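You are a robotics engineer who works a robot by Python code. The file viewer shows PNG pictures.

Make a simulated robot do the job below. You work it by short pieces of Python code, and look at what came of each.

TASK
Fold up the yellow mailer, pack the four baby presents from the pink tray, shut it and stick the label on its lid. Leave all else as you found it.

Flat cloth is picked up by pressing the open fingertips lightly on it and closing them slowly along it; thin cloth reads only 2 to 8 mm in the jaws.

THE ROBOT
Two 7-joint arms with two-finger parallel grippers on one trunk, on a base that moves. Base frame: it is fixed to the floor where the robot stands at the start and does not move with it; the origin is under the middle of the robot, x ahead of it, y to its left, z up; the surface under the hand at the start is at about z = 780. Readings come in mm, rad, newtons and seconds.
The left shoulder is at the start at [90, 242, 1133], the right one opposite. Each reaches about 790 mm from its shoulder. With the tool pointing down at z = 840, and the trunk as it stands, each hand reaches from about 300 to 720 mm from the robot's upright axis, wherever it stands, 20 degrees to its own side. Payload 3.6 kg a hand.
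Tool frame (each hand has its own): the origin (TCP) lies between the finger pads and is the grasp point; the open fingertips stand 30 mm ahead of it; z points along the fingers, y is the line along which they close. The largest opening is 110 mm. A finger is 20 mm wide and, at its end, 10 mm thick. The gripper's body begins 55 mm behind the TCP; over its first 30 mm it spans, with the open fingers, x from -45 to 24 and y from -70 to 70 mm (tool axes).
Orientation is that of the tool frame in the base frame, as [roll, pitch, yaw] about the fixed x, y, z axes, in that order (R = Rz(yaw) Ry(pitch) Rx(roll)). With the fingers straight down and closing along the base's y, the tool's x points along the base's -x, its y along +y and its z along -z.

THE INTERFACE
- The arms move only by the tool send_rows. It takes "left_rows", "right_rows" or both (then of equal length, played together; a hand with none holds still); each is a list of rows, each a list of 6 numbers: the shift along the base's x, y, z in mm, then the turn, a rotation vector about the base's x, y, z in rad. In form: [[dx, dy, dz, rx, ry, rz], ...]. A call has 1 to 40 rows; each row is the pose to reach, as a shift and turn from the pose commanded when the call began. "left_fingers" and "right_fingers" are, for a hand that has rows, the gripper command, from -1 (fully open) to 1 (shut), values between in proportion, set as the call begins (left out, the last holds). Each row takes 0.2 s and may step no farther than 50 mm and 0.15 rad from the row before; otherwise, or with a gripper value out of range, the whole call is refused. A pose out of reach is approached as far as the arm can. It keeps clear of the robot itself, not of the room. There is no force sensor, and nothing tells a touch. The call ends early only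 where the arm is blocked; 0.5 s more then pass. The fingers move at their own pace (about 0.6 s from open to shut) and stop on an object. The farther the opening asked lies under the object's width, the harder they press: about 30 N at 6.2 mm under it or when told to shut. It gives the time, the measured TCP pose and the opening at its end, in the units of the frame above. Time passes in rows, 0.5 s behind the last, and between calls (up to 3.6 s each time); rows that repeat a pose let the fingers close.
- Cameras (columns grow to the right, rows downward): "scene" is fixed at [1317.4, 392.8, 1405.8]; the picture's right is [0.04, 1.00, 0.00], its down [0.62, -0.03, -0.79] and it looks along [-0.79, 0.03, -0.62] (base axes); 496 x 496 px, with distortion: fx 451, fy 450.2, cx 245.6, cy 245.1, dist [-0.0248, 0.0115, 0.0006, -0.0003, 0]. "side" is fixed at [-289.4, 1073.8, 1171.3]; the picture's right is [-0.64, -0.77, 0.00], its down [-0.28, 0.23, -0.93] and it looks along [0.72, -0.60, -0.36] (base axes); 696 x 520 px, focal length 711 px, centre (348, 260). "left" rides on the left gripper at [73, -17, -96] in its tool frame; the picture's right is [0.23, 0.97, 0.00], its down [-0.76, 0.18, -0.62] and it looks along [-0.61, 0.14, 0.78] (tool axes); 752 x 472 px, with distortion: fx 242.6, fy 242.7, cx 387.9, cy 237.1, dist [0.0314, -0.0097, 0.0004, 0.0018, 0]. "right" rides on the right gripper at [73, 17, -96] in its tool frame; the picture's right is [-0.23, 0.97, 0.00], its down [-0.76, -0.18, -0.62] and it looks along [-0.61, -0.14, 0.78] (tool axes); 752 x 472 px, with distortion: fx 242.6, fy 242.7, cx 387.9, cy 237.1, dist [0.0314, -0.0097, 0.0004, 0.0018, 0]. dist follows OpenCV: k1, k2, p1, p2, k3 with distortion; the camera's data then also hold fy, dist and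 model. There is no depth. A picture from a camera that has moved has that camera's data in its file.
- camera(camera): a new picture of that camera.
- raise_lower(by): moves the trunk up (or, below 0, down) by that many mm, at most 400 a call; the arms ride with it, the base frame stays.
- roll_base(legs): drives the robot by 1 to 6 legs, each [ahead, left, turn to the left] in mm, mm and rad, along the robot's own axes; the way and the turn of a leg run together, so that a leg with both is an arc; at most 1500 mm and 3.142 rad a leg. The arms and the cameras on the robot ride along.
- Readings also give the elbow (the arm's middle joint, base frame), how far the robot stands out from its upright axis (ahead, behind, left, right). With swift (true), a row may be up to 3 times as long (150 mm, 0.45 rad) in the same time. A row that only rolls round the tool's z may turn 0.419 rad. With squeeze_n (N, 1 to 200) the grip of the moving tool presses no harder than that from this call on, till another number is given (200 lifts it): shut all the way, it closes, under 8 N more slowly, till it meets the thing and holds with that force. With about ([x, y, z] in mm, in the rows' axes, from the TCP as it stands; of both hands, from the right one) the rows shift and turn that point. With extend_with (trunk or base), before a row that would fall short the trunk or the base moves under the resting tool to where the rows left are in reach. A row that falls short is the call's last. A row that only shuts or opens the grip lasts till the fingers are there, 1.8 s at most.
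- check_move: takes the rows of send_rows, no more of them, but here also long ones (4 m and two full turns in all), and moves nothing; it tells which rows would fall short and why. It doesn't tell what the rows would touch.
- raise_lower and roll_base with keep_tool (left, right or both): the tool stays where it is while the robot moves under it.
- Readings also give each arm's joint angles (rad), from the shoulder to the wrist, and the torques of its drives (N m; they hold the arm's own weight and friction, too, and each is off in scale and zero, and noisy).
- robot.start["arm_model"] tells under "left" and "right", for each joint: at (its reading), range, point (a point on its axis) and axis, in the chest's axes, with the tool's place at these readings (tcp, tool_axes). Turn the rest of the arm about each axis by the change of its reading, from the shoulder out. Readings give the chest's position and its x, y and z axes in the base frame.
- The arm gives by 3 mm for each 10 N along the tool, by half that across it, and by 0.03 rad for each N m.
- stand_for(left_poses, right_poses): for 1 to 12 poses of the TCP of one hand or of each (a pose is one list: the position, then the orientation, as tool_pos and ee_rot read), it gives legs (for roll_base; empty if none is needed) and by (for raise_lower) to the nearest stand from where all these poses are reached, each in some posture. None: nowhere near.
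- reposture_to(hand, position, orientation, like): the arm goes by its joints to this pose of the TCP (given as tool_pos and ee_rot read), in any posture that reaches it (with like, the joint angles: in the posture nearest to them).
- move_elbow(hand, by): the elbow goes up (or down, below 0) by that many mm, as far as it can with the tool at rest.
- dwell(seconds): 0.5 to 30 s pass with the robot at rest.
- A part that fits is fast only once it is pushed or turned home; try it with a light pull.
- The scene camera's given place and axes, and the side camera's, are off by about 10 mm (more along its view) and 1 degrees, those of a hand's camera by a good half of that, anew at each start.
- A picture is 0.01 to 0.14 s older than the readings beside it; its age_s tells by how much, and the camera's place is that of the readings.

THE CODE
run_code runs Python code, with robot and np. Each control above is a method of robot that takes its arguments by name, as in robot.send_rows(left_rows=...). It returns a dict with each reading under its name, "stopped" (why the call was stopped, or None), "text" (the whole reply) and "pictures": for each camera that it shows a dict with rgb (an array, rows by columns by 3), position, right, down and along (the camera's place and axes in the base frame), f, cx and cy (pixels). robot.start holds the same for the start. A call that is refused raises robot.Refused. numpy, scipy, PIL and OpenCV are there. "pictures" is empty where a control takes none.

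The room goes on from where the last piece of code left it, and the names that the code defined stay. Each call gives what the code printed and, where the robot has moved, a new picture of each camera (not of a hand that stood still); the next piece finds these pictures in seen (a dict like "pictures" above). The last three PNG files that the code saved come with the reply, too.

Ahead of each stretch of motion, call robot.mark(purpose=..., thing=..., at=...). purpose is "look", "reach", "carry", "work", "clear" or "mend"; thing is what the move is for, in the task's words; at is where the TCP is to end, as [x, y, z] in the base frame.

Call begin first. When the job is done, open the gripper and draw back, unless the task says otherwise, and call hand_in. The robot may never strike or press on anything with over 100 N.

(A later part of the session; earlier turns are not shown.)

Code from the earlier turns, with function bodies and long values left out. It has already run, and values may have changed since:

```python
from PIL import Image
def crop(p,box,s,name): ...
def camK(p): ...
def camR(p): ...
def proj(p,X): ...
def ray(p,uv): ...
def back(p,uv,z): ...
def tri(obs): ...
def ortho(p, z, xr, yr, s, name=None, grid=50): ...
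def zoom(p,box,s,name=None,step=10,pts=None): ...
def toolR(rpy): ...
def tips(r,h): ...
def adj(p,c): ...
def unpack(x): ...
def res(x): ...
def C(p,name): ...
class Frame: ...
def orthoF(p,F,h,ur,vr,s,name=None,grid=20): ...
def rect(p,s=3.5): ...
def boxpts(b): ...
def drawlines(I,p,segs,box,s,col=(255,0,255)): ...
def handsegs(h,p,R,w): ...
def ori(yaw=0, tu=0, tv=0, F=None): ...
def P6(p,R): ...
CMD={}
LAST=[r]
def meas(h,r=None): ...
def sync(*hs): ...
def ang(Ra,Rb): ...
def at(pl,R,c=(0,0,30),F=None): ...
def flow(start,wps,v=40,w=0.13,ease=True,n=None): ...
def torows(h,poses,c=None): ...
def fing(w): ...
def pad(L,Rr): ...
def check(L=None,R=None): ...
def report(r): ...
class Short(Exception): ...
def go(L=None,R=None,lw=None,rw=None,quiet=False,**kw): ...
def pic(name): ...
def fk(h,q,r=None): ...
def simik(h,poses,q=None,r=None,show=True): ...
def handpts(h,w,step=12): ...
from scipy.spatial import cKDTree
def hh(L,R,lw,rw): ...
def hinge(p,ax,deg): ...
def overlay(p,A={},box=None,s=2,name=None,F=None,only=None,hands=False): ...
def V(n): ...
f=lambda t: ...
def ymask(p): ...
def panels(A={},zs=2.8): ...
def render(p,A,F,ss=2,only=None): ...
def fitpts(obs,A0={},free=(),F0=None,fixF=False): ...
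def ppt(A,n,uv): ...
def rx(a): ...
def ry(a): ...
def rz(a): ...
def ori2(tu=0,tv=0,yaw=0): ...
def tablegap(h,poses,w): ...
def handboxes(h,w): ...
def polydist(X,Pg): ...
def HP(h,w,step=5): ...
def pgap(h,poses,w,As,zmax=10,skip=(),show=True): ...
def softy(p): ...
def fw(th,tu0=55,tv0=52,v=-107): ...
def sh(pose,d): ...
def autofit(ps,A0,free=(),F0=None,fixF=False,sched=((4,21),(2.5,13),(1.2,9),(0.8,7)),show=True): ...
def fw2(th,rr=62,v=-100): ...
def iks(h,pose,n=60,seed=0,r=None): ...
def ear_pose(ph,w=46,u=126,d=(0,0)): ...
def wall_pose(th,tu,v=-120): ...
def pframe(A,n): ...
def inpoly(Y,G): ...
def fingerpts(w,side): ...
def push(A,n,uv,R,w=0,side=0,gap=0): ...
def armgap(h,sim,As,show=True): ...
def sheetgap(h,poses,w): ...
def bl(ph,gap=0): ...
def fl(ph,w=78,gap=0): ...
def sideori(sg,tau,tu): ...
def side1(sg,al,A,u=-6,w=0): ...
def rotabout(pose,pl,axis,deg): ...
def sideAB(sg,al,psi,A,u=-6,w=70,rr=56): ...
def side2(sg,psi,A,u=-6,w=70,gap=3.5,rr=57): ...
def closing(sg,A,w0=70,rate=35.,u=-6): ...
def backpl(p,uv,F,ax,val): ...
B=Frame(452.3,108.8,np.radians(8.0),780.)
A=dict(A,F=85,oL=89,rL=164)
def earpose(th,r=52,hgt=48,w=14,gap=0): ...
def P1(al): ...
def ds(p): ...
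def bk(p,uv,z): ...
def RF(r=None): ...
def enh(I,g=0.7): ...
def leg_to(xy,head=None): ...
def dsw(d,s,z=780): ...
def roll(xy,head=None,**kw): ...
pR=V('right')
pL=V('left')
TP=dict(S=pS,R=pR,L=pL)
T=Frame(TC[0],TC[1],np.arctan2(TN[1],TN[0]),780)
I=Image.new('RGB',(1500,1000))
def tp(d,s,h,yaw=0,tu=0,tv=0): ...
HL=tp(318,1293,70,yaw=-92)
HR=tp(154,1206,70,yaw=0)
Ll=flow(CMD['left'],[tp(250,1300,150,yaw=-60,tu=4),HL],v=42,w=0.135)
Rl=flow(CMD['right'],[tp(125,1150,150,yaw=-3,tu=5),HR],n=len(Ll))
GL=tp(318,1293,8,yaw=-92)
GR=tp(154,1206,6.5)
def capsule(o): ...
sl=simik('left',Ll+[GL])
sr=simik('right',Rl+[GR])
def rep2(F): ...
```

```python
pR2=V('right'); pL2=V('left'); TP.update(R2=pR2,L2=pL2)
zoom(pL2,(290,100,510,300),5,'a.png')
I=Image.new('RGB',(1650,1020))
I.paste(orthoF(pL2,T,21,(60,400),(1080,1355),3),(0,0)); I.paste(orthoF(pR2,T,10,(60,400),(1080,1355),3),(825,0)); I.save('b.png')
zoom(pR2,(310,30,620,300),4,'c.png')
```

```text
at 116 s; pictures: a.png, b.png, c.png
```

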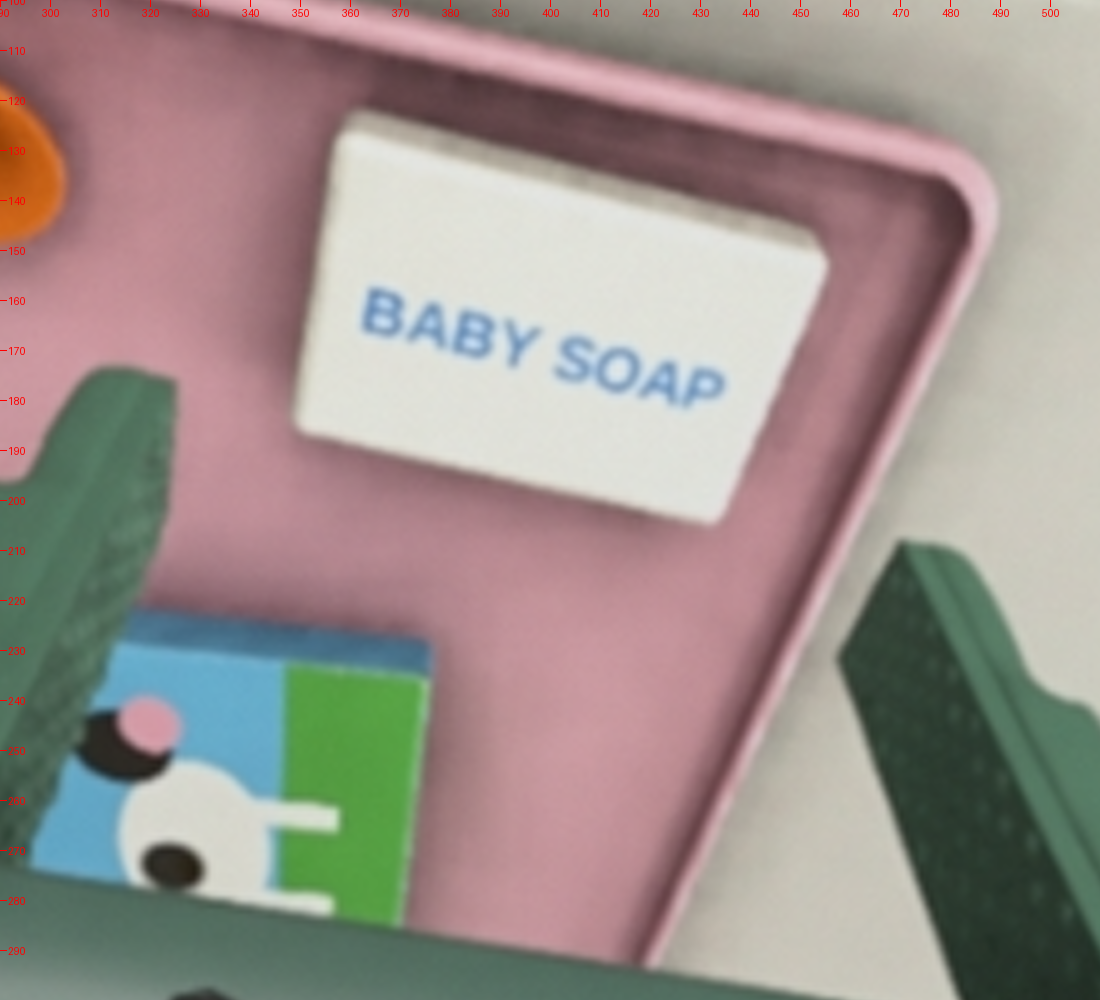

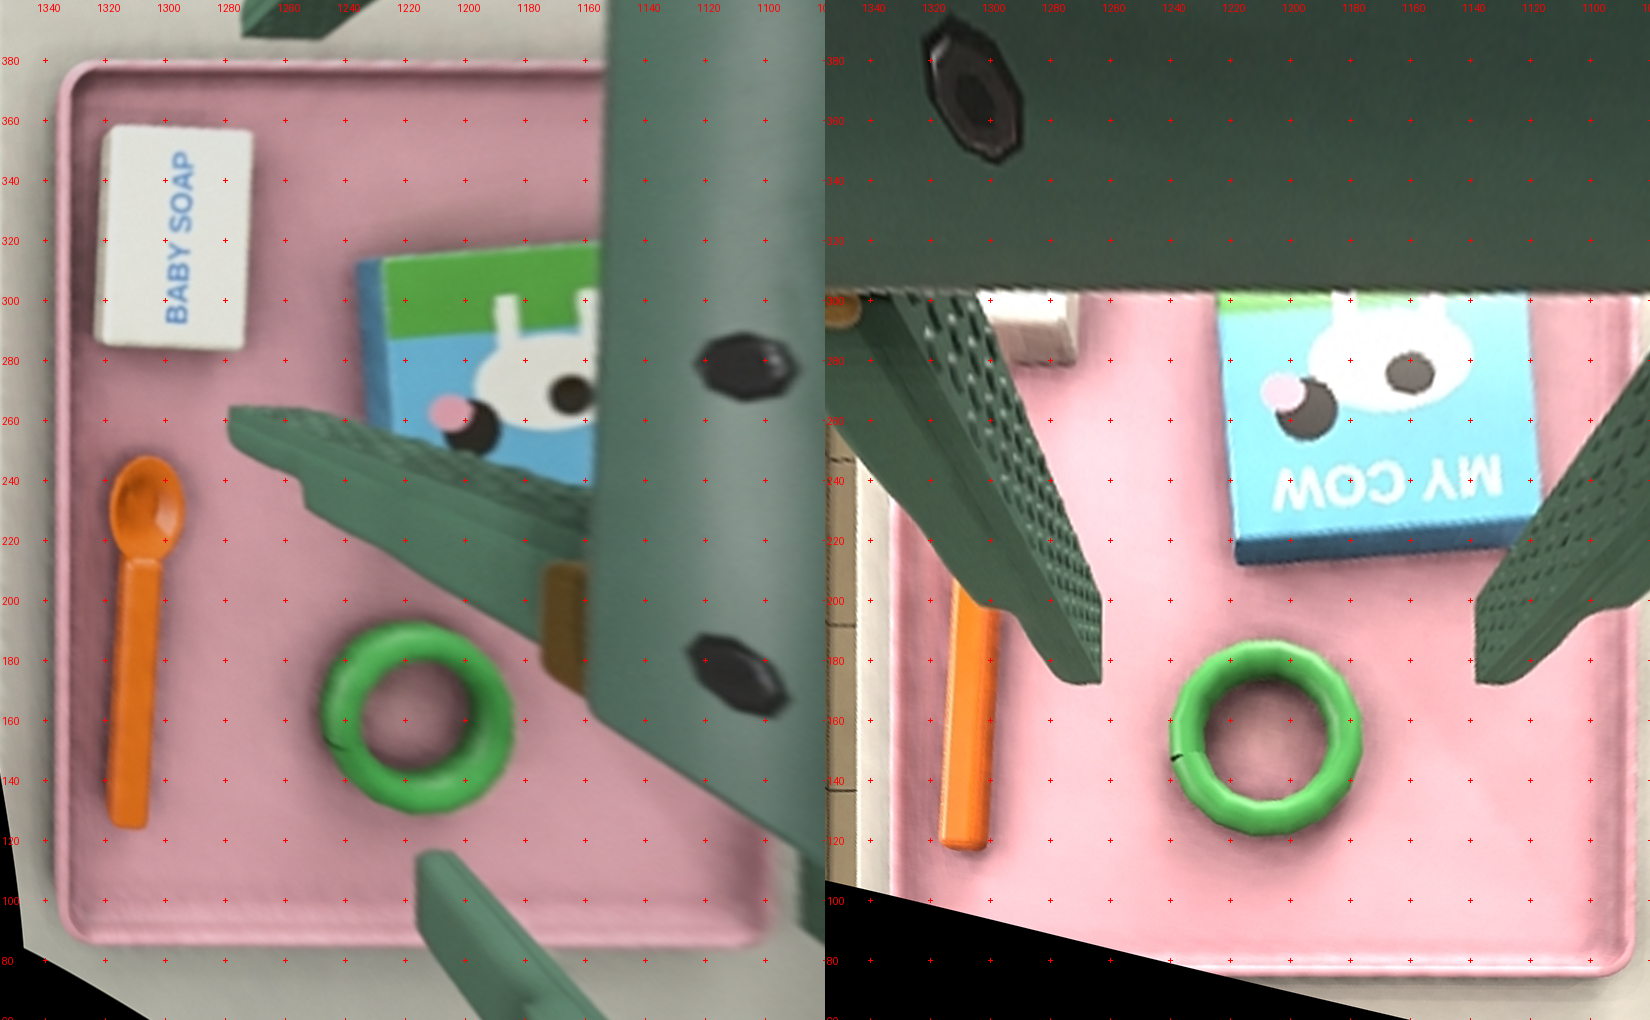

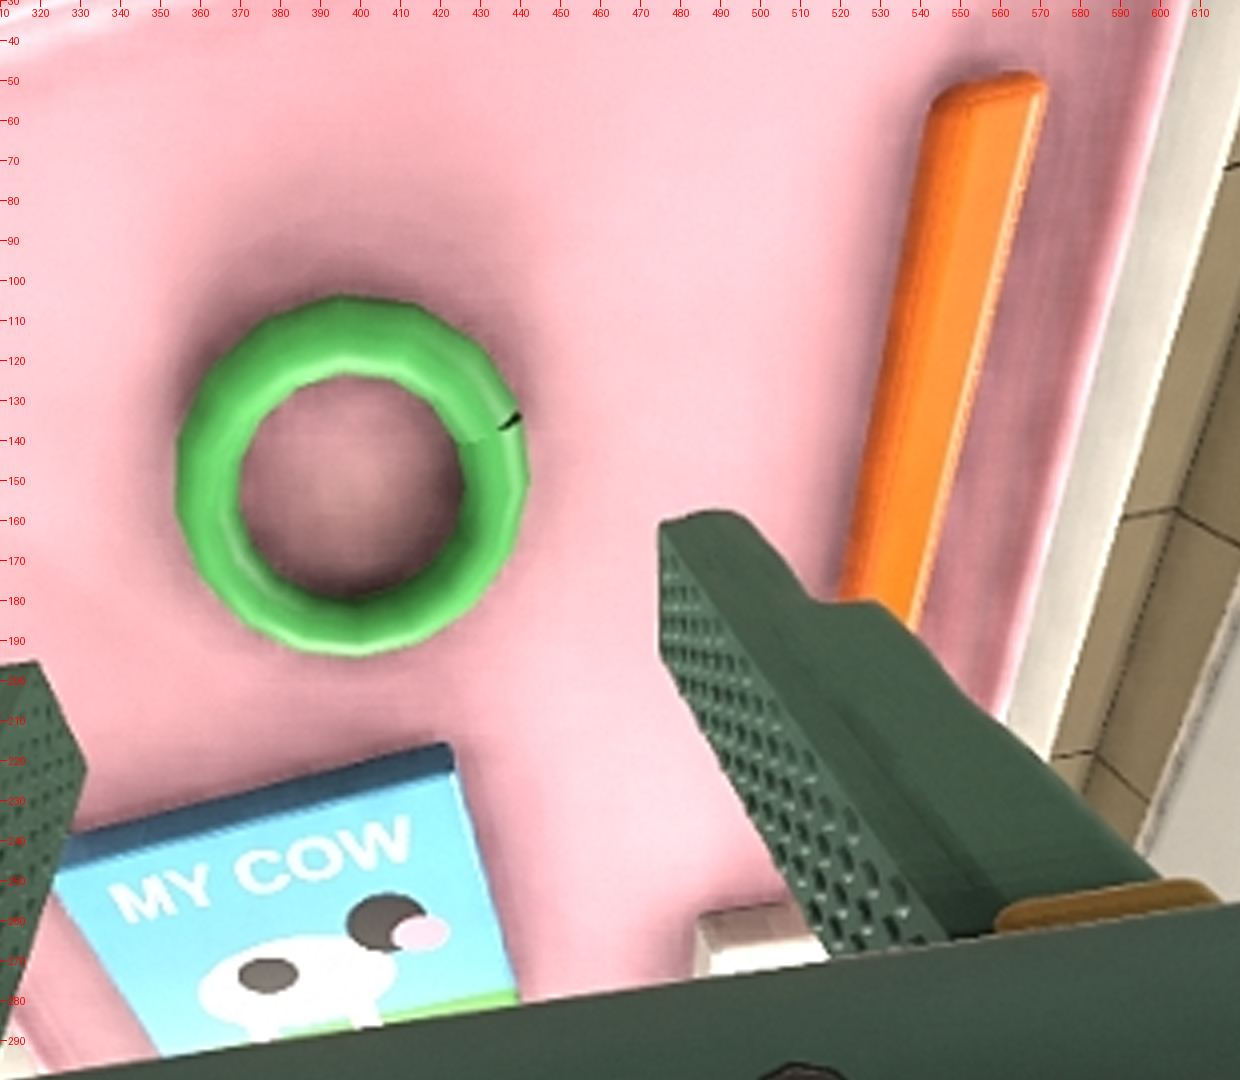

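```python
GL=tp(318.3,1295.5,9.5,yaw=-92); GR=tp(152.8,1208.6,7)
robot.mark(purpose='reach',thing='baby soap and teething ring',at=GL[0].round().tolist())
go(L=flow(CMD['left'],[GL],n=4),R=flow(CMD['right'],[GR],n=4),lw=84,rw=82,quiet=True); rep2(T)
eL=T.R.T@(meas('left')[0]-GL[0]); eR=T.R.T@(meas('right')[0]-GR[0])
if abs(eL[2])<3 and abs(eR[2])<3:
    go(L=[GL],R=[GR],lw=0,rw=0,squeeze_n=18,quiet=True); rep2(T)
```

```text
left tip [ 318.9 1294.5    9.4] err [ 0.7 -0.9 -0.1] w 83.8
right tip [ 155.1 1207.     5.8] err [ 2.3 -1.6 -1.2] w 81.6
left tip [ 319.4 1294.9    9.6] err [ 1.2 -0.6  0.1] w 74.6
right tip [ 154.4 1206.8    6.1] err [ 1.8 -1.8 -0.9] w 64.1
at 119 s; pictures: scene, right, left, side
```

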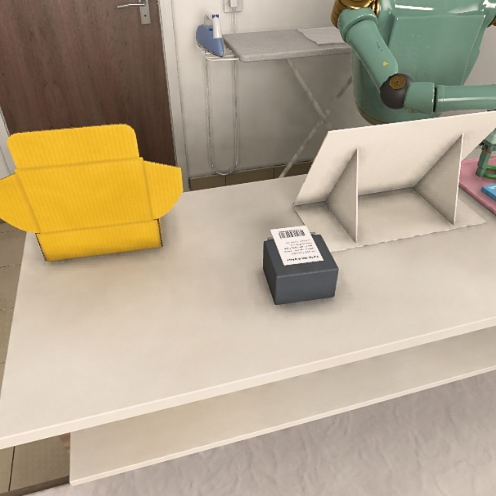

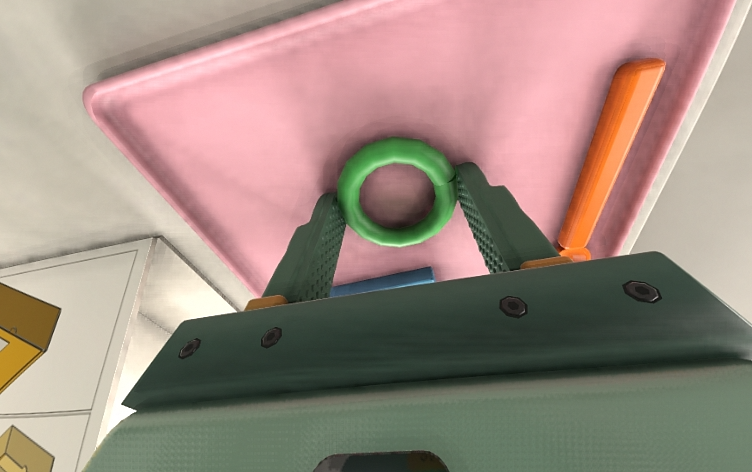

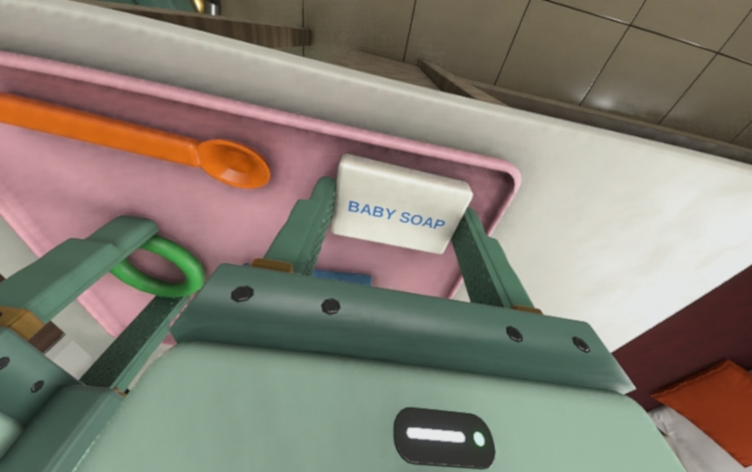

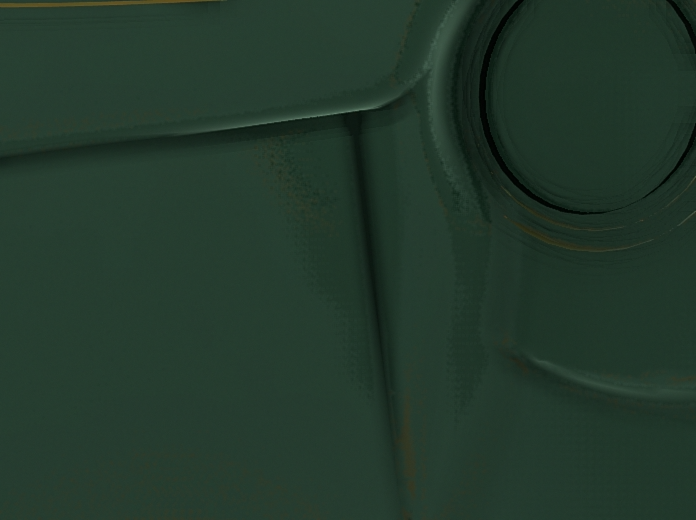

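```python
Fr=RF()
CL=at((425,165,140),ori(yaw=4.4,F=Fr),F=Fr); CR=at((440,-60,140),ori(yaw=4.4,F=Fr),F=Fr)
Ll=flow(CMD['left'],[tp(318,1295.5,50,yaw=-91),tp(240,1305,115,yaw=-62),CL],v=42,w=0.135); Rl=flow(CMD['right'],[tp(152,1208,55),CR],n=len(Ll))
print(len(Ll)); hh(Ll,Rl,75,64); print(ds(CL[0]),ds(CR[0]))
sl=simik('left',Ll); sr=simik('right',Rl); armgap('right',sr,A)
print('arm-arm',[int(cKDTree(capsule(a)).query(capsule(b))[0].min()) for a,b in zip(sl,sr)])
t=check(Ll,Rl)
if 'every row' in t:
    robot.mark(purpose='carry',thing='baby soap and teething ring, to the yellow mailer',at=CL[0].round().tolist())
    go(L=Ll,R=Rl)
```

```text
15
hand gap [ 80  79  73  60  45  30  23  22  29  41  55  70  84  98 112]
[ 104. 1298.] [  80. 1074.]
left maxerr 0.3 0.0 margin [0.85 0.79 0.6  0.39 0.67 1.11 1.15] qend [ 2.12  0.72 -1.96  2.12  2.18 -1.56  1.86]
right maxerr 0.2 0.001 margin [1.48 0.26 1.33 0.6  0.57 0.46 0.71] qend [ 1.48  0.38 -1.23  1.92  2.29 -2.39  2.29]
arm gap sheet:130 sheet:134 sheet:137 sheet:140 sheet:143 sheet:146 sheet:147 sheet:146 sheet:145 sheet:145 sheet:146 sheet:149 sheet:152 sheet:156 sheet:160
arm-arm [173, 174, 173, 168, 153, 143, 141, 144, 151, 162, 175, 188, 201, 213, 225]
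every row is in reach
left tip [-124.  1111.2  139. ] err [ 0.9 -1.  -1. ] [ 0.002  0.003 -0.001] w 74.6 elbow [66.1, 1446.6, 1213.8] q [2.138, 0.709, -1.984, 2.119, 2.185, -1.538, 1.848] tq [12.19, -0.87, 6.16, -1.56, 0.01, -0.1, -0.07]
right tip [-127.3  886.7  140.5] err [ 0.6 -0.   0.5] [ 0.002 -0.002  0.002] w 64.1 elbow [160.7, 691.5, 1061.7] q [1.487, 0.393, -1.236, 1.925, 2.286, -2.37, 2.278] tq [12.8, 0.53, 7.7, 0.62, -0.12, -0.24, 0.04]
t 122.4 stopped None chest [-167.3, 1009.0, 1137.6]
at 122 s; pictures: scene, right, left, side
```

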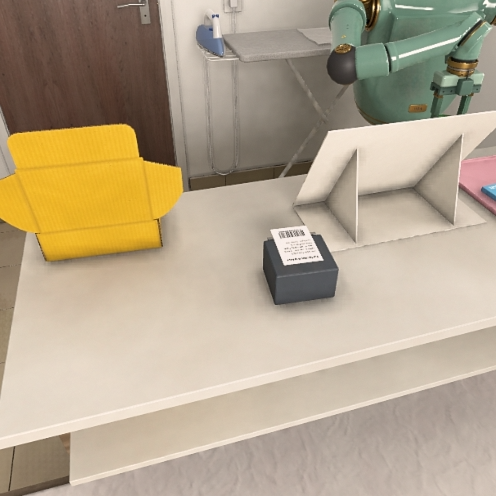

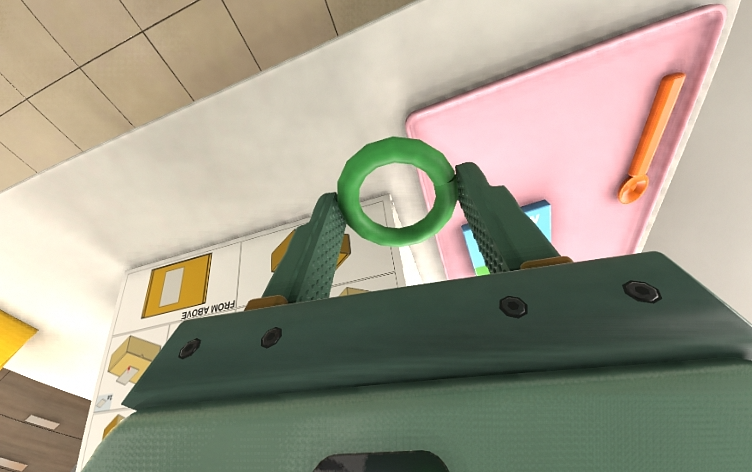

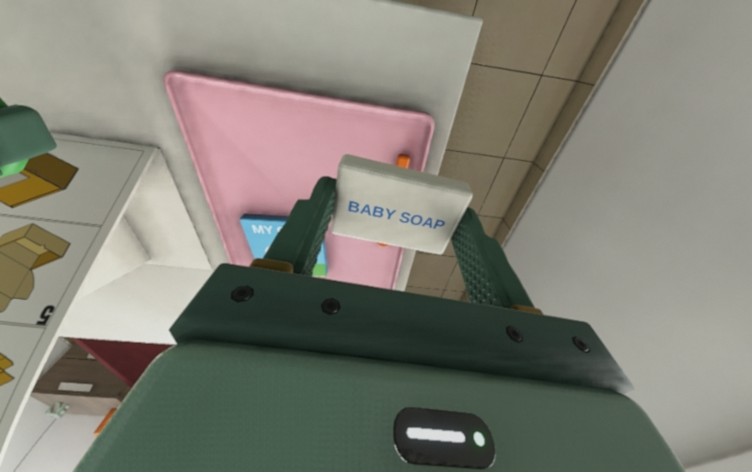

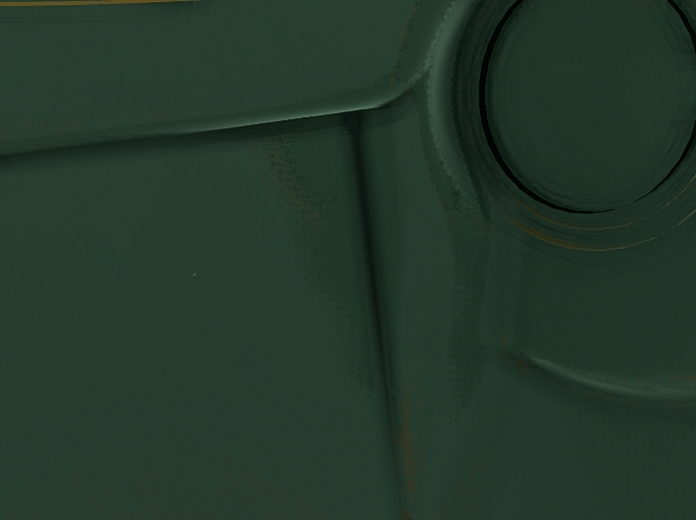

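```python
tgt=dsw(-338,350)
robot.mark(purpose='carry',thing='baby soap and teething ring, to the yellow mailer',at=(CMD['right'][0]+np.r_[tgt[:2]-np.array(LAST[0]['robot x, y, heading'][:2]),0]).round().tolist())
r=roll(tgt)
```

```text
[-38.9, 174.0, 0.062] [-336.  355.] None
left tip [-39.1 260.1 140.2] err [ 1.8 -4.4  0.2] [ 0.002  0.003 -0.004] w 74.6 elbow [265.6, 613.1, 1215.6] q [2.138, 0.709, -1.984, 2.119, 2.185, -1.538, 1.848] tq [12.07, -1.18, 6.12, -1.15, -0.1, 0.0, -0.06]
right tip [-42.3  33.8 140.4] err [ 1.  -5.3  0.4] [ 0.002 -0.002 -0.001] w 64.1 elbow [364.4, -140.4, 1059.7] q [1.485, 0.393, -1.234, 1.925, 2.285, -2.37, 2.278] tq [13.59, -0.44, 6.97, 0.92, -0.02, -0.3, 0.1]
t 127.0 stopped None chest [33.8, 176.6, 1138.7]
at 127 s; pictures: scene, right, left, side
```

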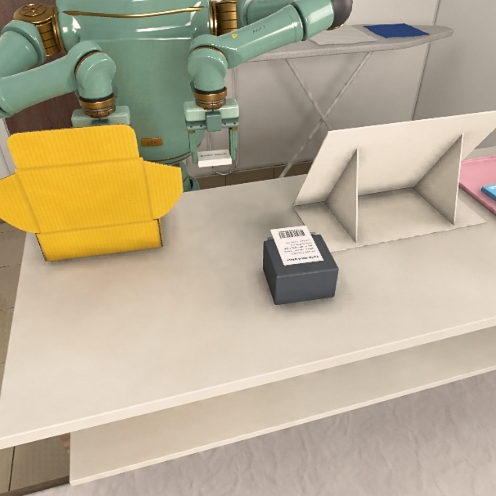

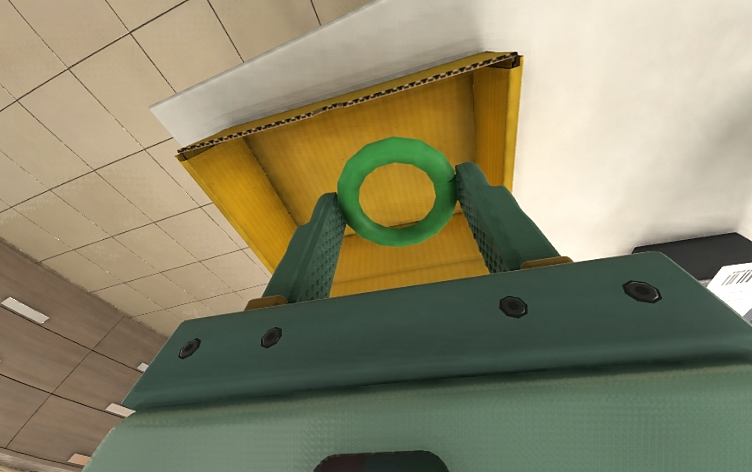

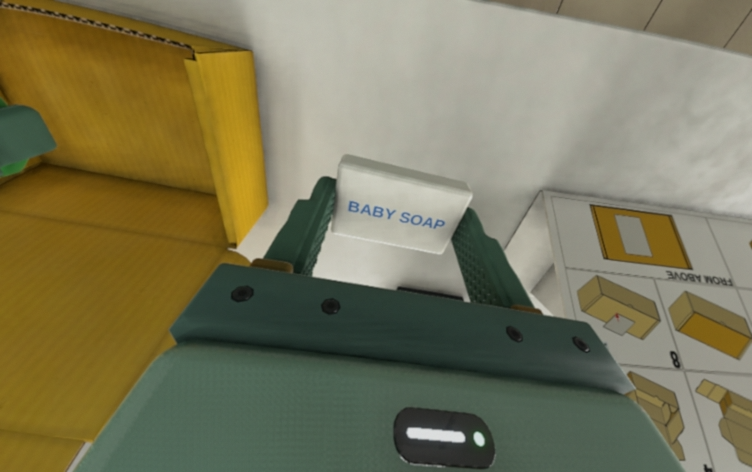

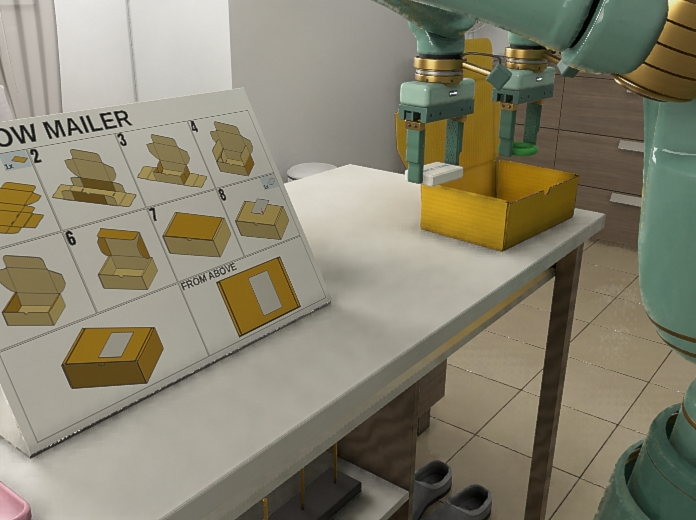

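```python
sync(); pR=V('right'); pL=V('left')
A.update(B=82,lid=2.5,F=85)
overlay(pR,A,(150,20,560,300),3,'a.png'); overlay(pL,A,(0,0,330,300),3,'b.png')
Rp=at((27,57,5.2),ori())
Rl=flow(CMD['right'],[at((5,52,105),ori()),at((25,57,55),ori()),Rp],v=36)
pgap('right',Rl,72,A,zmax=40); hh(None,Rl,75,72); sr=simik('right',Rl); armgap('right',sr,A)
sl=simik('left',[CMD['left']],show=False); print('arm-arm',[int(cKDTree(capsule(sl[0])).query(capsule(b))[0].min()) for b in sr])
print(robot.check_move(right_rows=torows('right',Rl))['text'])
```

```text
panel gap iL:57 iL:39 iL:16 iL:9 iL:9 base:2
hand gap [104  96  92  99 101 104]
right maxerr 0.0 0.0 margin [1.51 0.57 1.35 0.68 0.63 0.47 0.78] qend [ 1.1   0.17 -1.06  1.48  1.69 -2.28  1.8 ]
arm gap tuck:84 tuck:61 tuck:41 lid:28 lid:24 lid:21
arm-arm [219, 214, 212, 214, 221, 227]
every row is in reach
at 127 s; pictures: scene, side, a.png, b.png
```

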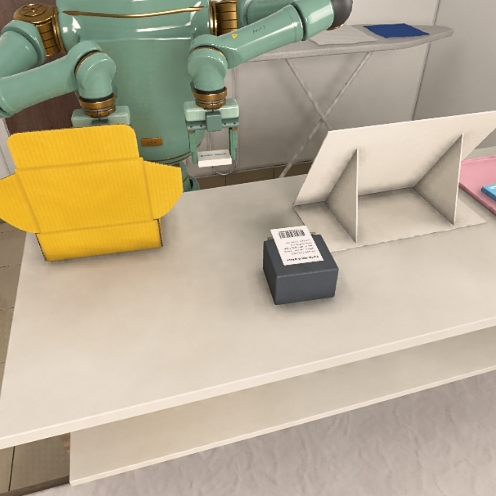

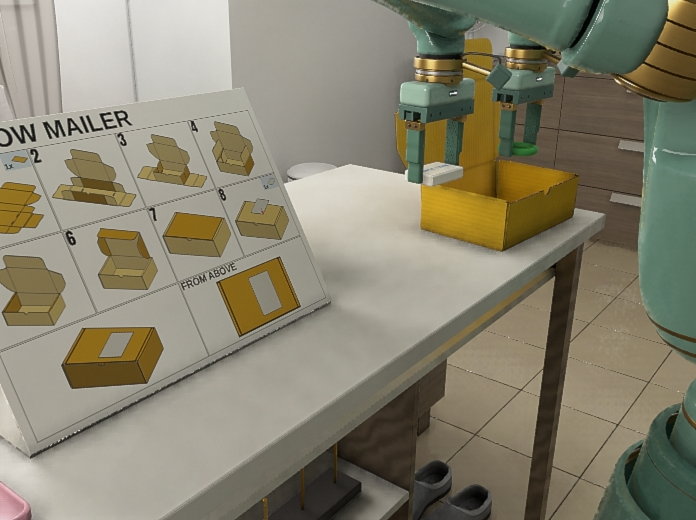

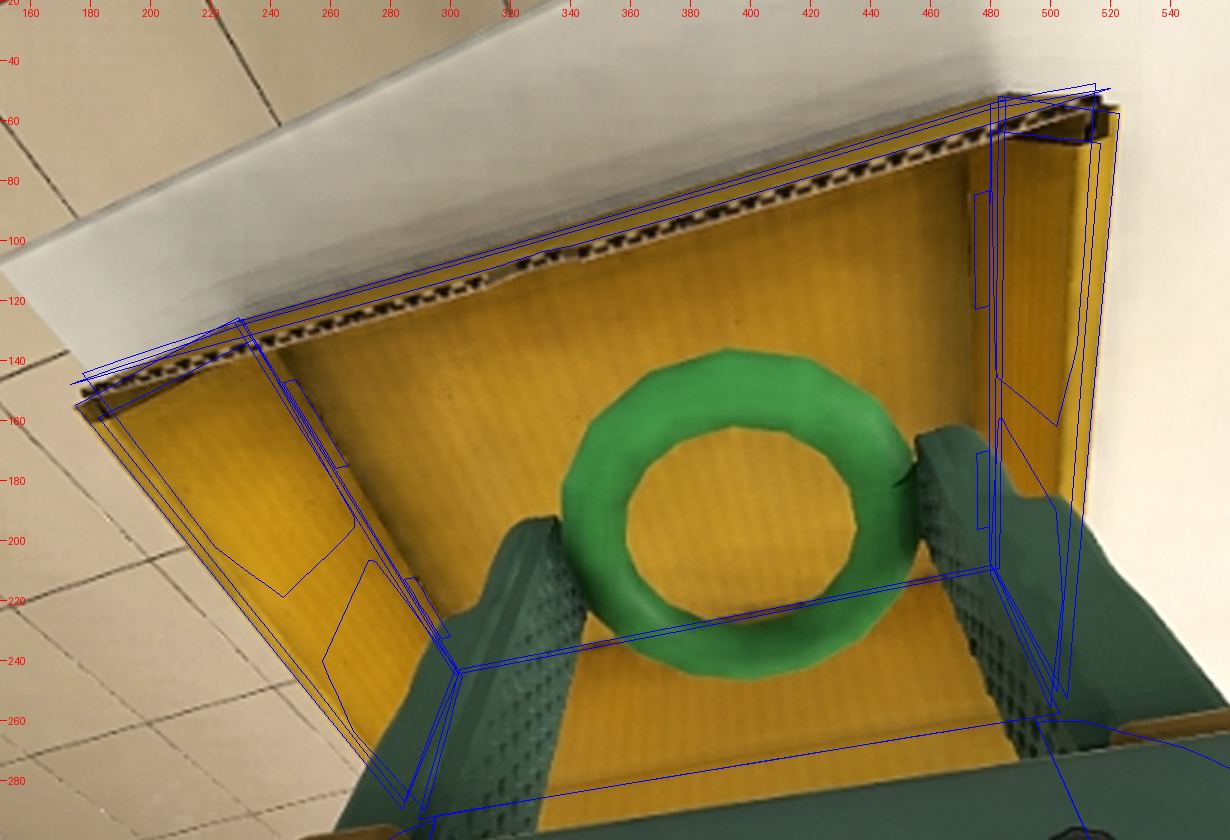

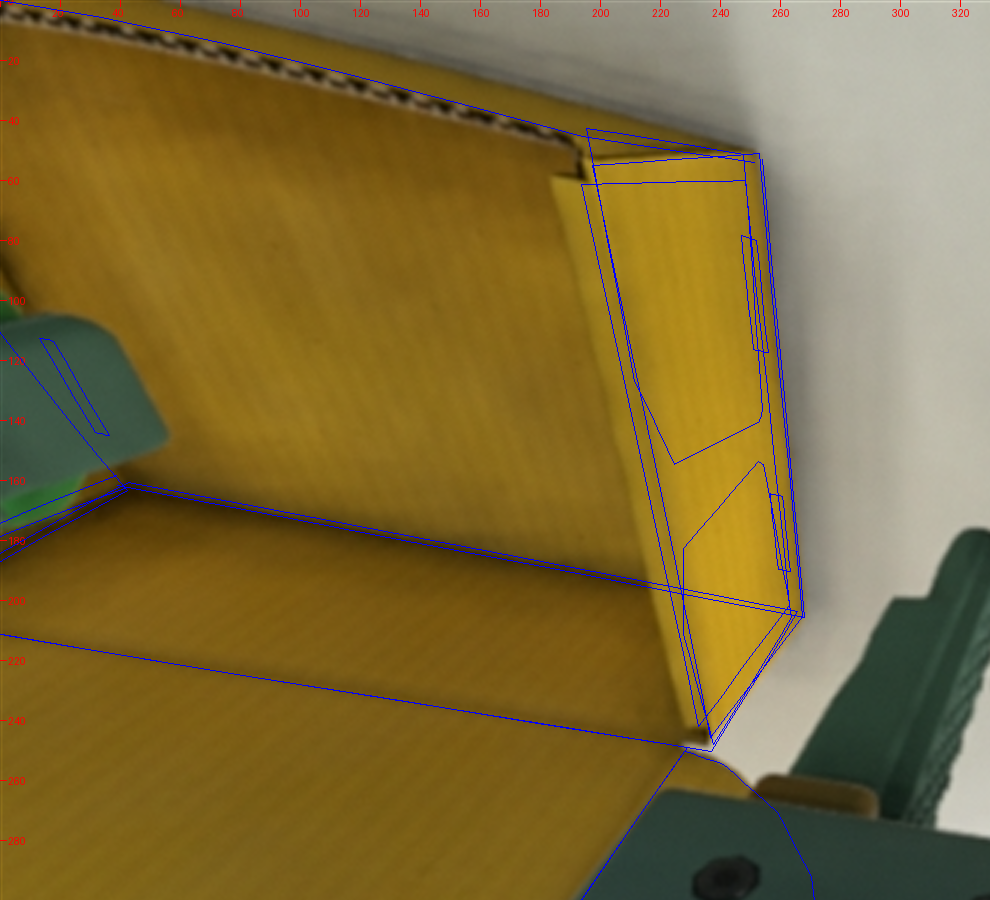

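```python
Rp=at((27,56,5.4),ori())
Rl=flow(CMD['right'],[at((5,52,105),ori()),at((25,56,55),ori()),at((27,56,16),ori())],v=36)+[at((27,56,8.5),ori()),Rp]
robot.mark(purpose='carry',thing='teething ring, into the yellow mailer',at=Rp[0].round().tolist())
go(R=Rl)
Fr=RF()
CR=at((440,-120,140),ori(yaw=4.4,F=Fr),F=Fr); print(B.l(CR[0]))
R2=[Rp,sh(Rp,(0,0,8))]+flow(sh(Rp,(0,0,8)),[at((22,54,60),ori()),at((8,40,108),ori()),CR],v=46)
Lp=at((-33,52,8.5),ori())
L2=[CMD['left']]*4+flow(CMD['left'],[at((-35,130,128),ori()),at((-33,58,100),ori()),at((-33,52,60),ori()),at((-33,52,20),ori())],v=44)+[at((-33,52,12),ori()),Lp]
print(len(R2),len(L2)); hh(L2,R2,75,72); pgap('left',L2,80,A,zmax=40); pgap('right',R2,72,A,zmax=40)
L3,R3=pad(L2,R2); sl=simik('left',L3); sr=simik('right',R3); armgap('left',sl,A)
print('arm-arm',[int(cKDTree(capsule(a)).query(capsule(b))[0].min()) for a,b in zip(sl,sr)]); check(L2,R2)
```

```text
left tip [-38.9 259.8 140. ] err [ 0.2 -0.3 -0.2] [0. 0. 0.] w 74.6 elbow [265.6, 613.1, 1215.6] q [2.138, 0.709, -1.984, 2.119, 2.185, -1.538, 1.848] tq [12.35, -1.47, 5.88, -1.41, -0.01, -0.07, -0.07]
right tip [28.2 56.4  4.5] err [ 1.1  0.3 -0.9] [ 0.004 -0.002 -0.002] w 64.0 elbow [323.6, -78.6, 958.6] q [1.121, 0.182, -1.079, 1.482, 1.696, -2.253, 1.792] tq [13.69, -1.84, 5.49, 4.1, 0.04, -0.32, 0.09]
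t 129.1 stopped None chest [34.1, 176.3, 1138.7]
[-47.949 -20.635 170.   ]
7 15
hand gap [105 103 101  97  91  90  82  44   4   3   2   2   2   1   1]
panel gap oL:104 oL:104 oL:104 oL:104 oL:85 oL:66 oL:53 iL:51 oL:39 iL:22 iL:13 iL:10 iL:10 base:9 base:6
panel gap base:3 iL:10 iL:10 iL:20 iL:53 F:74 F:66
left maxerr 0.1 0.0 margin [0.83 0.4  0.56 0.4  0.65 1.33 1.01] qend [ 1.79 -0.   -2.01  1.52  1.99 -1.34  1.96]
right maxerr 0.1 0.0 margin [1.53 0.58 1.39 0.49 0.54 0.43 0.77] qend [ 1.43  0.55 -1.17  2.02  2.33 -2.42  2.23]
arm gap wL:141 wL:141 wL:141 wL:141 wL:132 wL:124 tuck:112 tuck:98 tuck:93 tuck:90 lid:87 lid:85 F:68 F:61 F:58
arm-arm [228, 225, 218, 217, 209, 204, 196, 158, 115, 82, 75, 85, 98, 103, 106]
left hand would fall short: row 10, 11, 12, 13, 14, 15 (row 10: the arm would meet the other arm; short by 7.0 mm and 0.0 rad; the last pose is in reach with the trunk moved by -150.0 mm; with extend_with the robot looks for a place from which the rows are in reach)
at 129 s; pictures: scene, right, side
```

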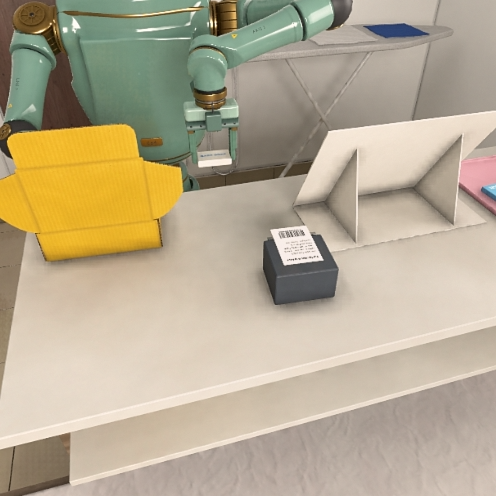

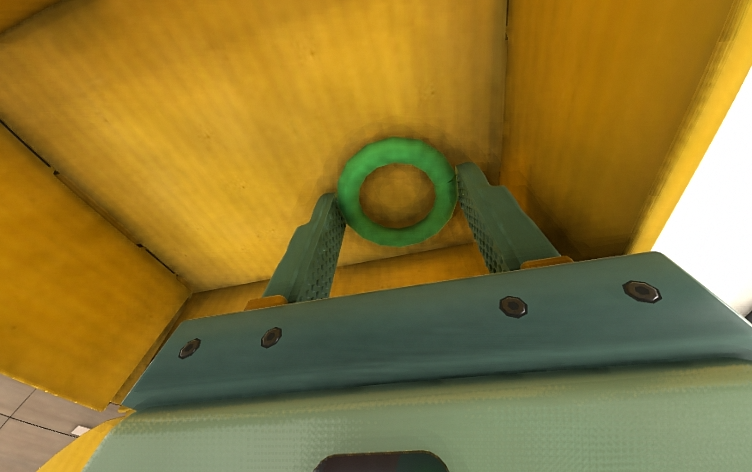

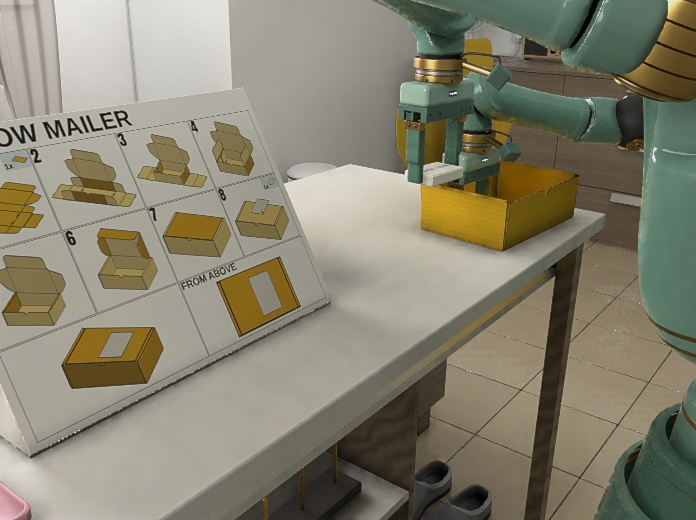

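```python
CR=at((-45,-150,135),ori())
R2=[Rp,sh(Rp,(0,0,8))]+flow(sh(Rp,(0,0,8)),[at((22,54,60),ori()),at((8,36,108),ori()),CR],v=48)
L2=[CMD['left']]*5+flow(CMD['left'],[at((-35,130,128),ori()),at((-33,58,100),ori()),at((-33,52,60),ori()),at((-33,52,20),ori())],v=46)+[at((-33,52,12),ori()),Lp]
print(len(R2),len(L2)); g=hh(L2,R2,75,72); pgap('right',R2,72,A,zmax=40)
L3,R3=pad(L2,R2); sl=simik('left',L3); sr=simik('right',R3)
print('arm-arm',[int(cKDTree(capsule(a)).query(capsule(b))[0].min()) for a,b in zip(sl,sr)]); t=check(L2,R2)
if g>45 and 'every row' in t:
    robot.mark(purpose='carry',thing='baby soap, into the yellow mailer',at=Lp[0].round().tolist())
    go(L=L2,R=R2,rw=71)
```

```text
10 16
hand gap [105 103 101  97 110 114 125 134 136 128  95  90  95  95  96  97]
panel gap base:3 iL:10 iL:10 iL:18 iL:44 lid:59 iR:61 iR:51 oR:59 iR:53
left maxerr 0.1 0.0 margin [0.83 0.4  0.56 0.4  0.65 1.33 1.01] qend [ 1.79 -0.   -2.01  1.52  1.99 -1.34  1.96]
right maxerr 0.1 0.0 margin [1.58 0.58 1.42 0.46 0.53 0.42 0.88] qend [ 1.27  0.89 -0.95  2.06  2.33 -2.44  1.9 ]
arm-arm [228, 225, 218, 216, 230, 231, 239, 248, 250, 242, 210, 203, 205, 211, 213, 214]
every row is in reach
left tip [-33.6  50.7   8.6] err [-0.5 -1.3  0.1] [ 0.002  0.003 -0.005] w 74.6 elbow [350.0, 409.2, 1127.5] q [1.785, -0.007, -2.007, 1.515, 2.0, -1.342, 1.953] tq [14.55, -0.84, 6.16, -1.03, -0.02, -0.17, -0.05]
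right tip [ -44.7 -149.6  135.9] err [0.2 0.3 0.9] [ 0.004 -0.002 -0.002] w 71.3 elbow [281.7, -280.3, 1052.4] q [1.288, 0.895, -0.967, 2.058, 2.332, -2.423, 1.899] tq [10.95, 2.78, 6.91, 1.02, -0.06, -0.21, 0.1]
t 133.1 stopped None chest [34.0, 176.1, 1139.0]
at 133 s; pictures: scene, right, left, side
```

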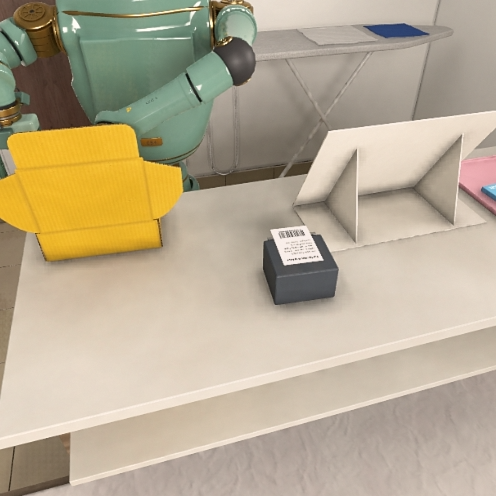

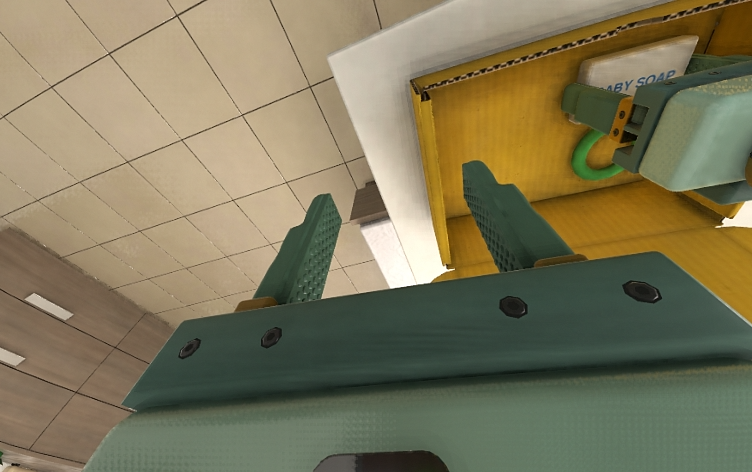

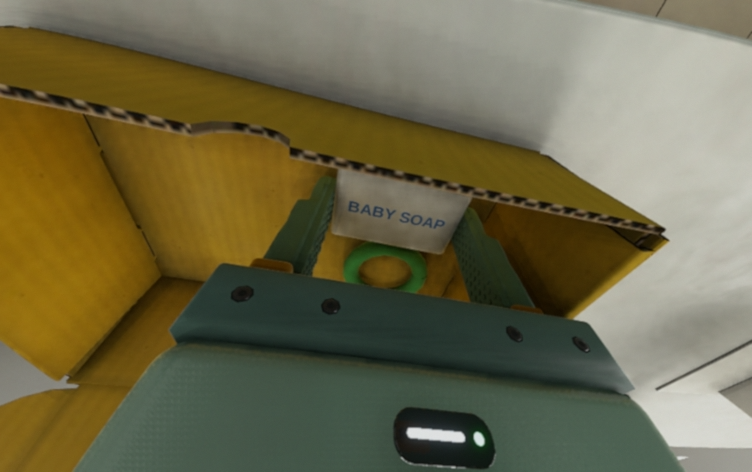

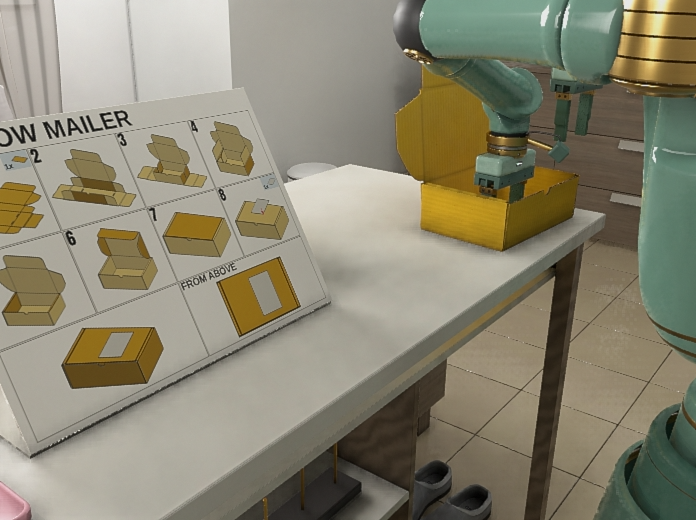

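```python
Fr=RF(); CL=at((435,75,140),ori(yaw=4.4,F=Fr),F=Fr); print(B.l(CL[0]))
L2=[Lp,sh(Lp,(0,0,8))]+flow(sh(Lp,(0,0,8)),[at((-33,53,62),ori()),at((-34,70,110),ori()),CL],v=48)
pgap('left',L2,82,A,zmax=40)
robot.mark(purpose='clear',thing='baby soap',at=CL[0].round().tolist())
go(L=L2,lw=82)
```

```text
[-37.812 174.166 170.   ]
panel gap base:6 iL:9 iL:8 iL:9 oL:31 oL:52 iL:59 oL:58
left tip [-36.2 172.6 140.1] err [ 1.6 -1.4  0.1] [-0.003 -0.001  0.001] w 82.5 elbow [313.0, 538.3, 1222.6] q [2.11, 0.428, -1.939, 1.97, 2.211, -1.485, 1.955] tq [13.14, -0.29, 5.69, -1.78, 0.03, -0.16, -0.05]
right tip [ -44.8 -149.7  135.9] err [0.1 0.2 0.9] [ 0.004 -0.002 -0.002] w 71.3 elbow [281.7, -280.3, 1052.4] q [1.286, 0.895, -0.967, 2.058, 2.332, -2.423, 1.899] tq [11.54, 2.38, 7.0, 0.92, 0.0, -0.32, 0.1]
t 135.4 stopped None chest [33.0, 175.1, 1138.1]
at 135 s; pictures: scene, left, side
```

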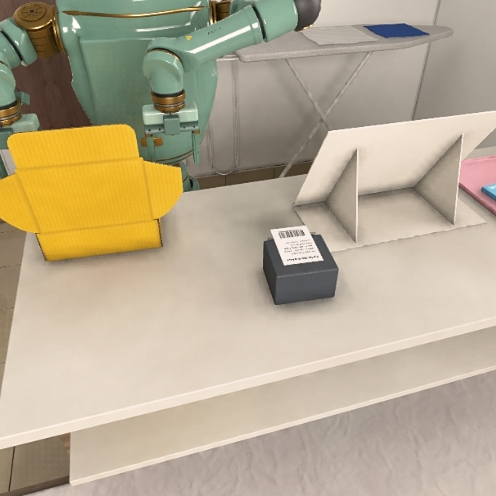

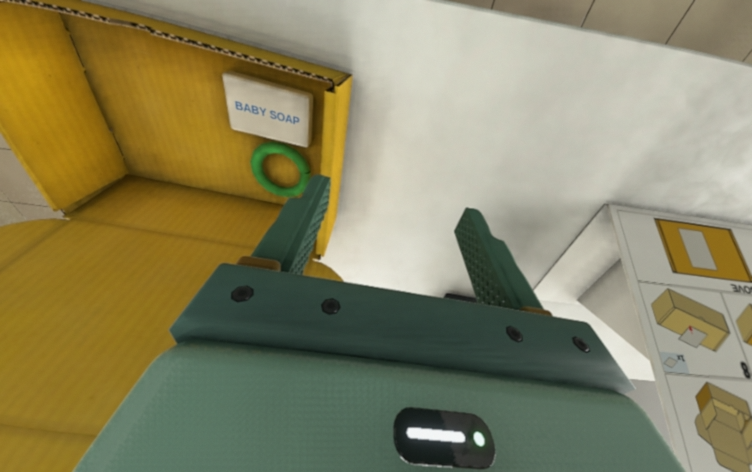

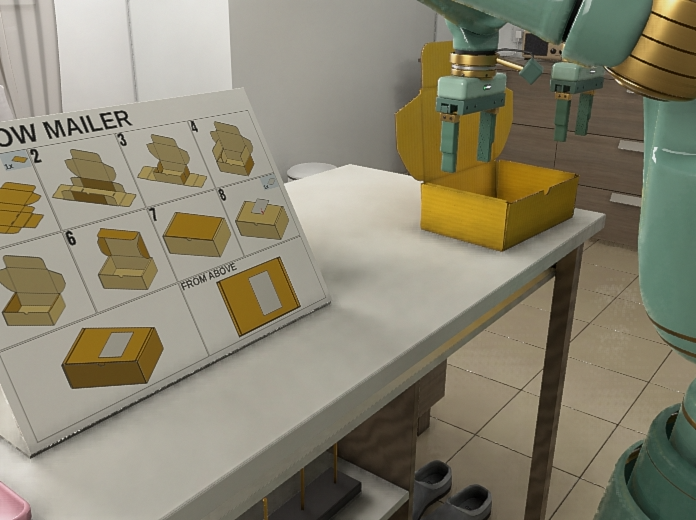

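```python
def fake(xy,head):
    F0=RF(); F1=Frame(xy[0],xy[1],head,780); r=dict(LAST[0]); D=F1.R@F0.R.T
    r['chest position']=F1.w(F0.l(np.array(r['chest position']))); r['chest axes']=(D@np.array(r['chest axes']).T).T
    return r,{h:(F1.w(F0.l(CMD[h][0])),D@CMD[h][1]) for h in CMD}
for s_,hd in[(1280,0.16),(1310,0.16),(1290,0.22)]:
    r,cm=fake(dsw(-336,s_),hd)
    GL=tp(170,1307,7,yaw=-2.5); GR=tp(268,1172,8,yaw=3.8)
    Ll=flow(cm['left'],[sh(GL,(0,0,60)),GL]); Rl=flow(cm['right'],[sh(GR,(0,0,60)),GR]); Ll,Rl=pad(Ll,Rl)
    print(s_,hd); sl=simik('left',Ll,r=r); sr=simik('right',Rl,r=r); armgap('right',sr,A); hh(Ll,Rl,22,108)
    print('arm-arm',[int(cKDTree(capsule(a)).query(capsule(b))[0].min()) for a,b in zip(sl,sr)],T.l(sl[0][3][3]).round(),T.l(sr[-1][3][3]).round())
```

```text
1280 0.16
left maxerr 0.0 0.0 margin [0.92 0.7  0.58 0.66 0.67 1.37 1.13] qend [ 1.76  0.3  -1.98  1.57  1.96 -1.37  1.68]
right maxerr 0.1 0.0 margin [1.6  0.42 1.54 0.57 0.56 0.37 1.09] qend [ 1.24  0.01 -0.88  0.92  1.46 -2.1   1.24]
arm gap sheet:116 sheet:91 sheet:69 sheet:59 sheet:63 sheet:72 sheet:73 sheet:70 sheet:65 sheet:60
hand gap [164 128  93  65  54  59  58  57  49  47]
arm-arm [290, 256, 220, 196, 183, 172, 167, 166, 168, 166] [  66. 1588.  429.] [  17. 1028.  213.]
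1310 0.16
left maxerr 0.0 0.0 margin [0.9  0.61 0.59 0.65 0.65 1.37 1.11] qend [ 1.76  0.21 -1.98  1.49  1.98 -1.38  1.7 ]
right maxerr 0.1 0.0 margin [1.61 0.48 1.55 0.58 0.56 0.37 1.1 ] qend [ 1.21  0.08 -0.85  0.98  1.47 -2.13  1.23]
arm gap sheet:114 sheet:89 sheet:70 sheet:65 sheet:71 sheet:75 sheet:72 sheet:67 sheet:62
hand gap [158 114  72  47  53  58  58  49  47]
arm-arm [284, 242, 202, 178, 169, 168, 166, 167, 165] [  66. 1611.  433.] [  13. 1037.  206.]
1290 0.22
left maxerr 0.0 0.0 margin [0.9  0.58 0.6  0.66 0.65 1.36 1.11] qend [ 1.75  0.18 -1.96  1.47  1.99 -1.39  1.64]
right maxerr 0.1 0.0 margin [1.61 0.54 1.55 0.58 0.56 0.38 1.1 ] qend [ 1.18  0.14 -0.85  1.07  1.52 -2.17  1.32]
arm gap sheet:102 sheet:81 sheet:67 sheet:65 sheet:72 sheet:70 sheet:66 sheet:61 sheet:56
hand gap [157 113  70  47  54  58  57  49  47]
arm-arm [284, 241, 200, 177, 169, 167, 166, 169, 166] [  48. 1612.  433.] [  24. 1020.  199.]
at 135 s; pictures: none, as the robot has not moved
```

```python
tgt=dsw(-340,1305); r,cm=fake(tgt,0.17)
robot.mark(purpose='reach',thing='board book and baby spoon in the pink tray',at=cm['left'][0].round().tolist())
r=roll(tgt,0.17); sync()
```

```text
[-261.4, 1080.1, 0.184] [-346. 1288.] None
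left tip [-140.6 1154.5  140.1] err [-0.2 -1.   0.1] [ 0.002  0.002 -0.003] w 82.5 elbow [39.6, 1485.8, 1223.4] q [2.11, 0.426, -1.941, 1.967, 2.215, -1.487, 1.955] tq [13.8, -0.2, 5.91, -1.85, 0.0, -0.19, -0.01]
right tip [-110.5  831.8  137.5] err [-2.5 -1.2  2.5] [ 0.006 -0.002 -0.005] w 71.3 elbow [104.5, 668.7, 1051.2] q [1.288, 0.895, -0.967, 2.058, 2.332, -2.423, 1.899] tq [10.89, 3.23, 7.42, 0.97, -0.05, -0.16, 0.05]
t 140.9 stopped None chest [-191.0, 1090.9, 1139.3]
at 141 s; pictures: scene, right, left, side
```

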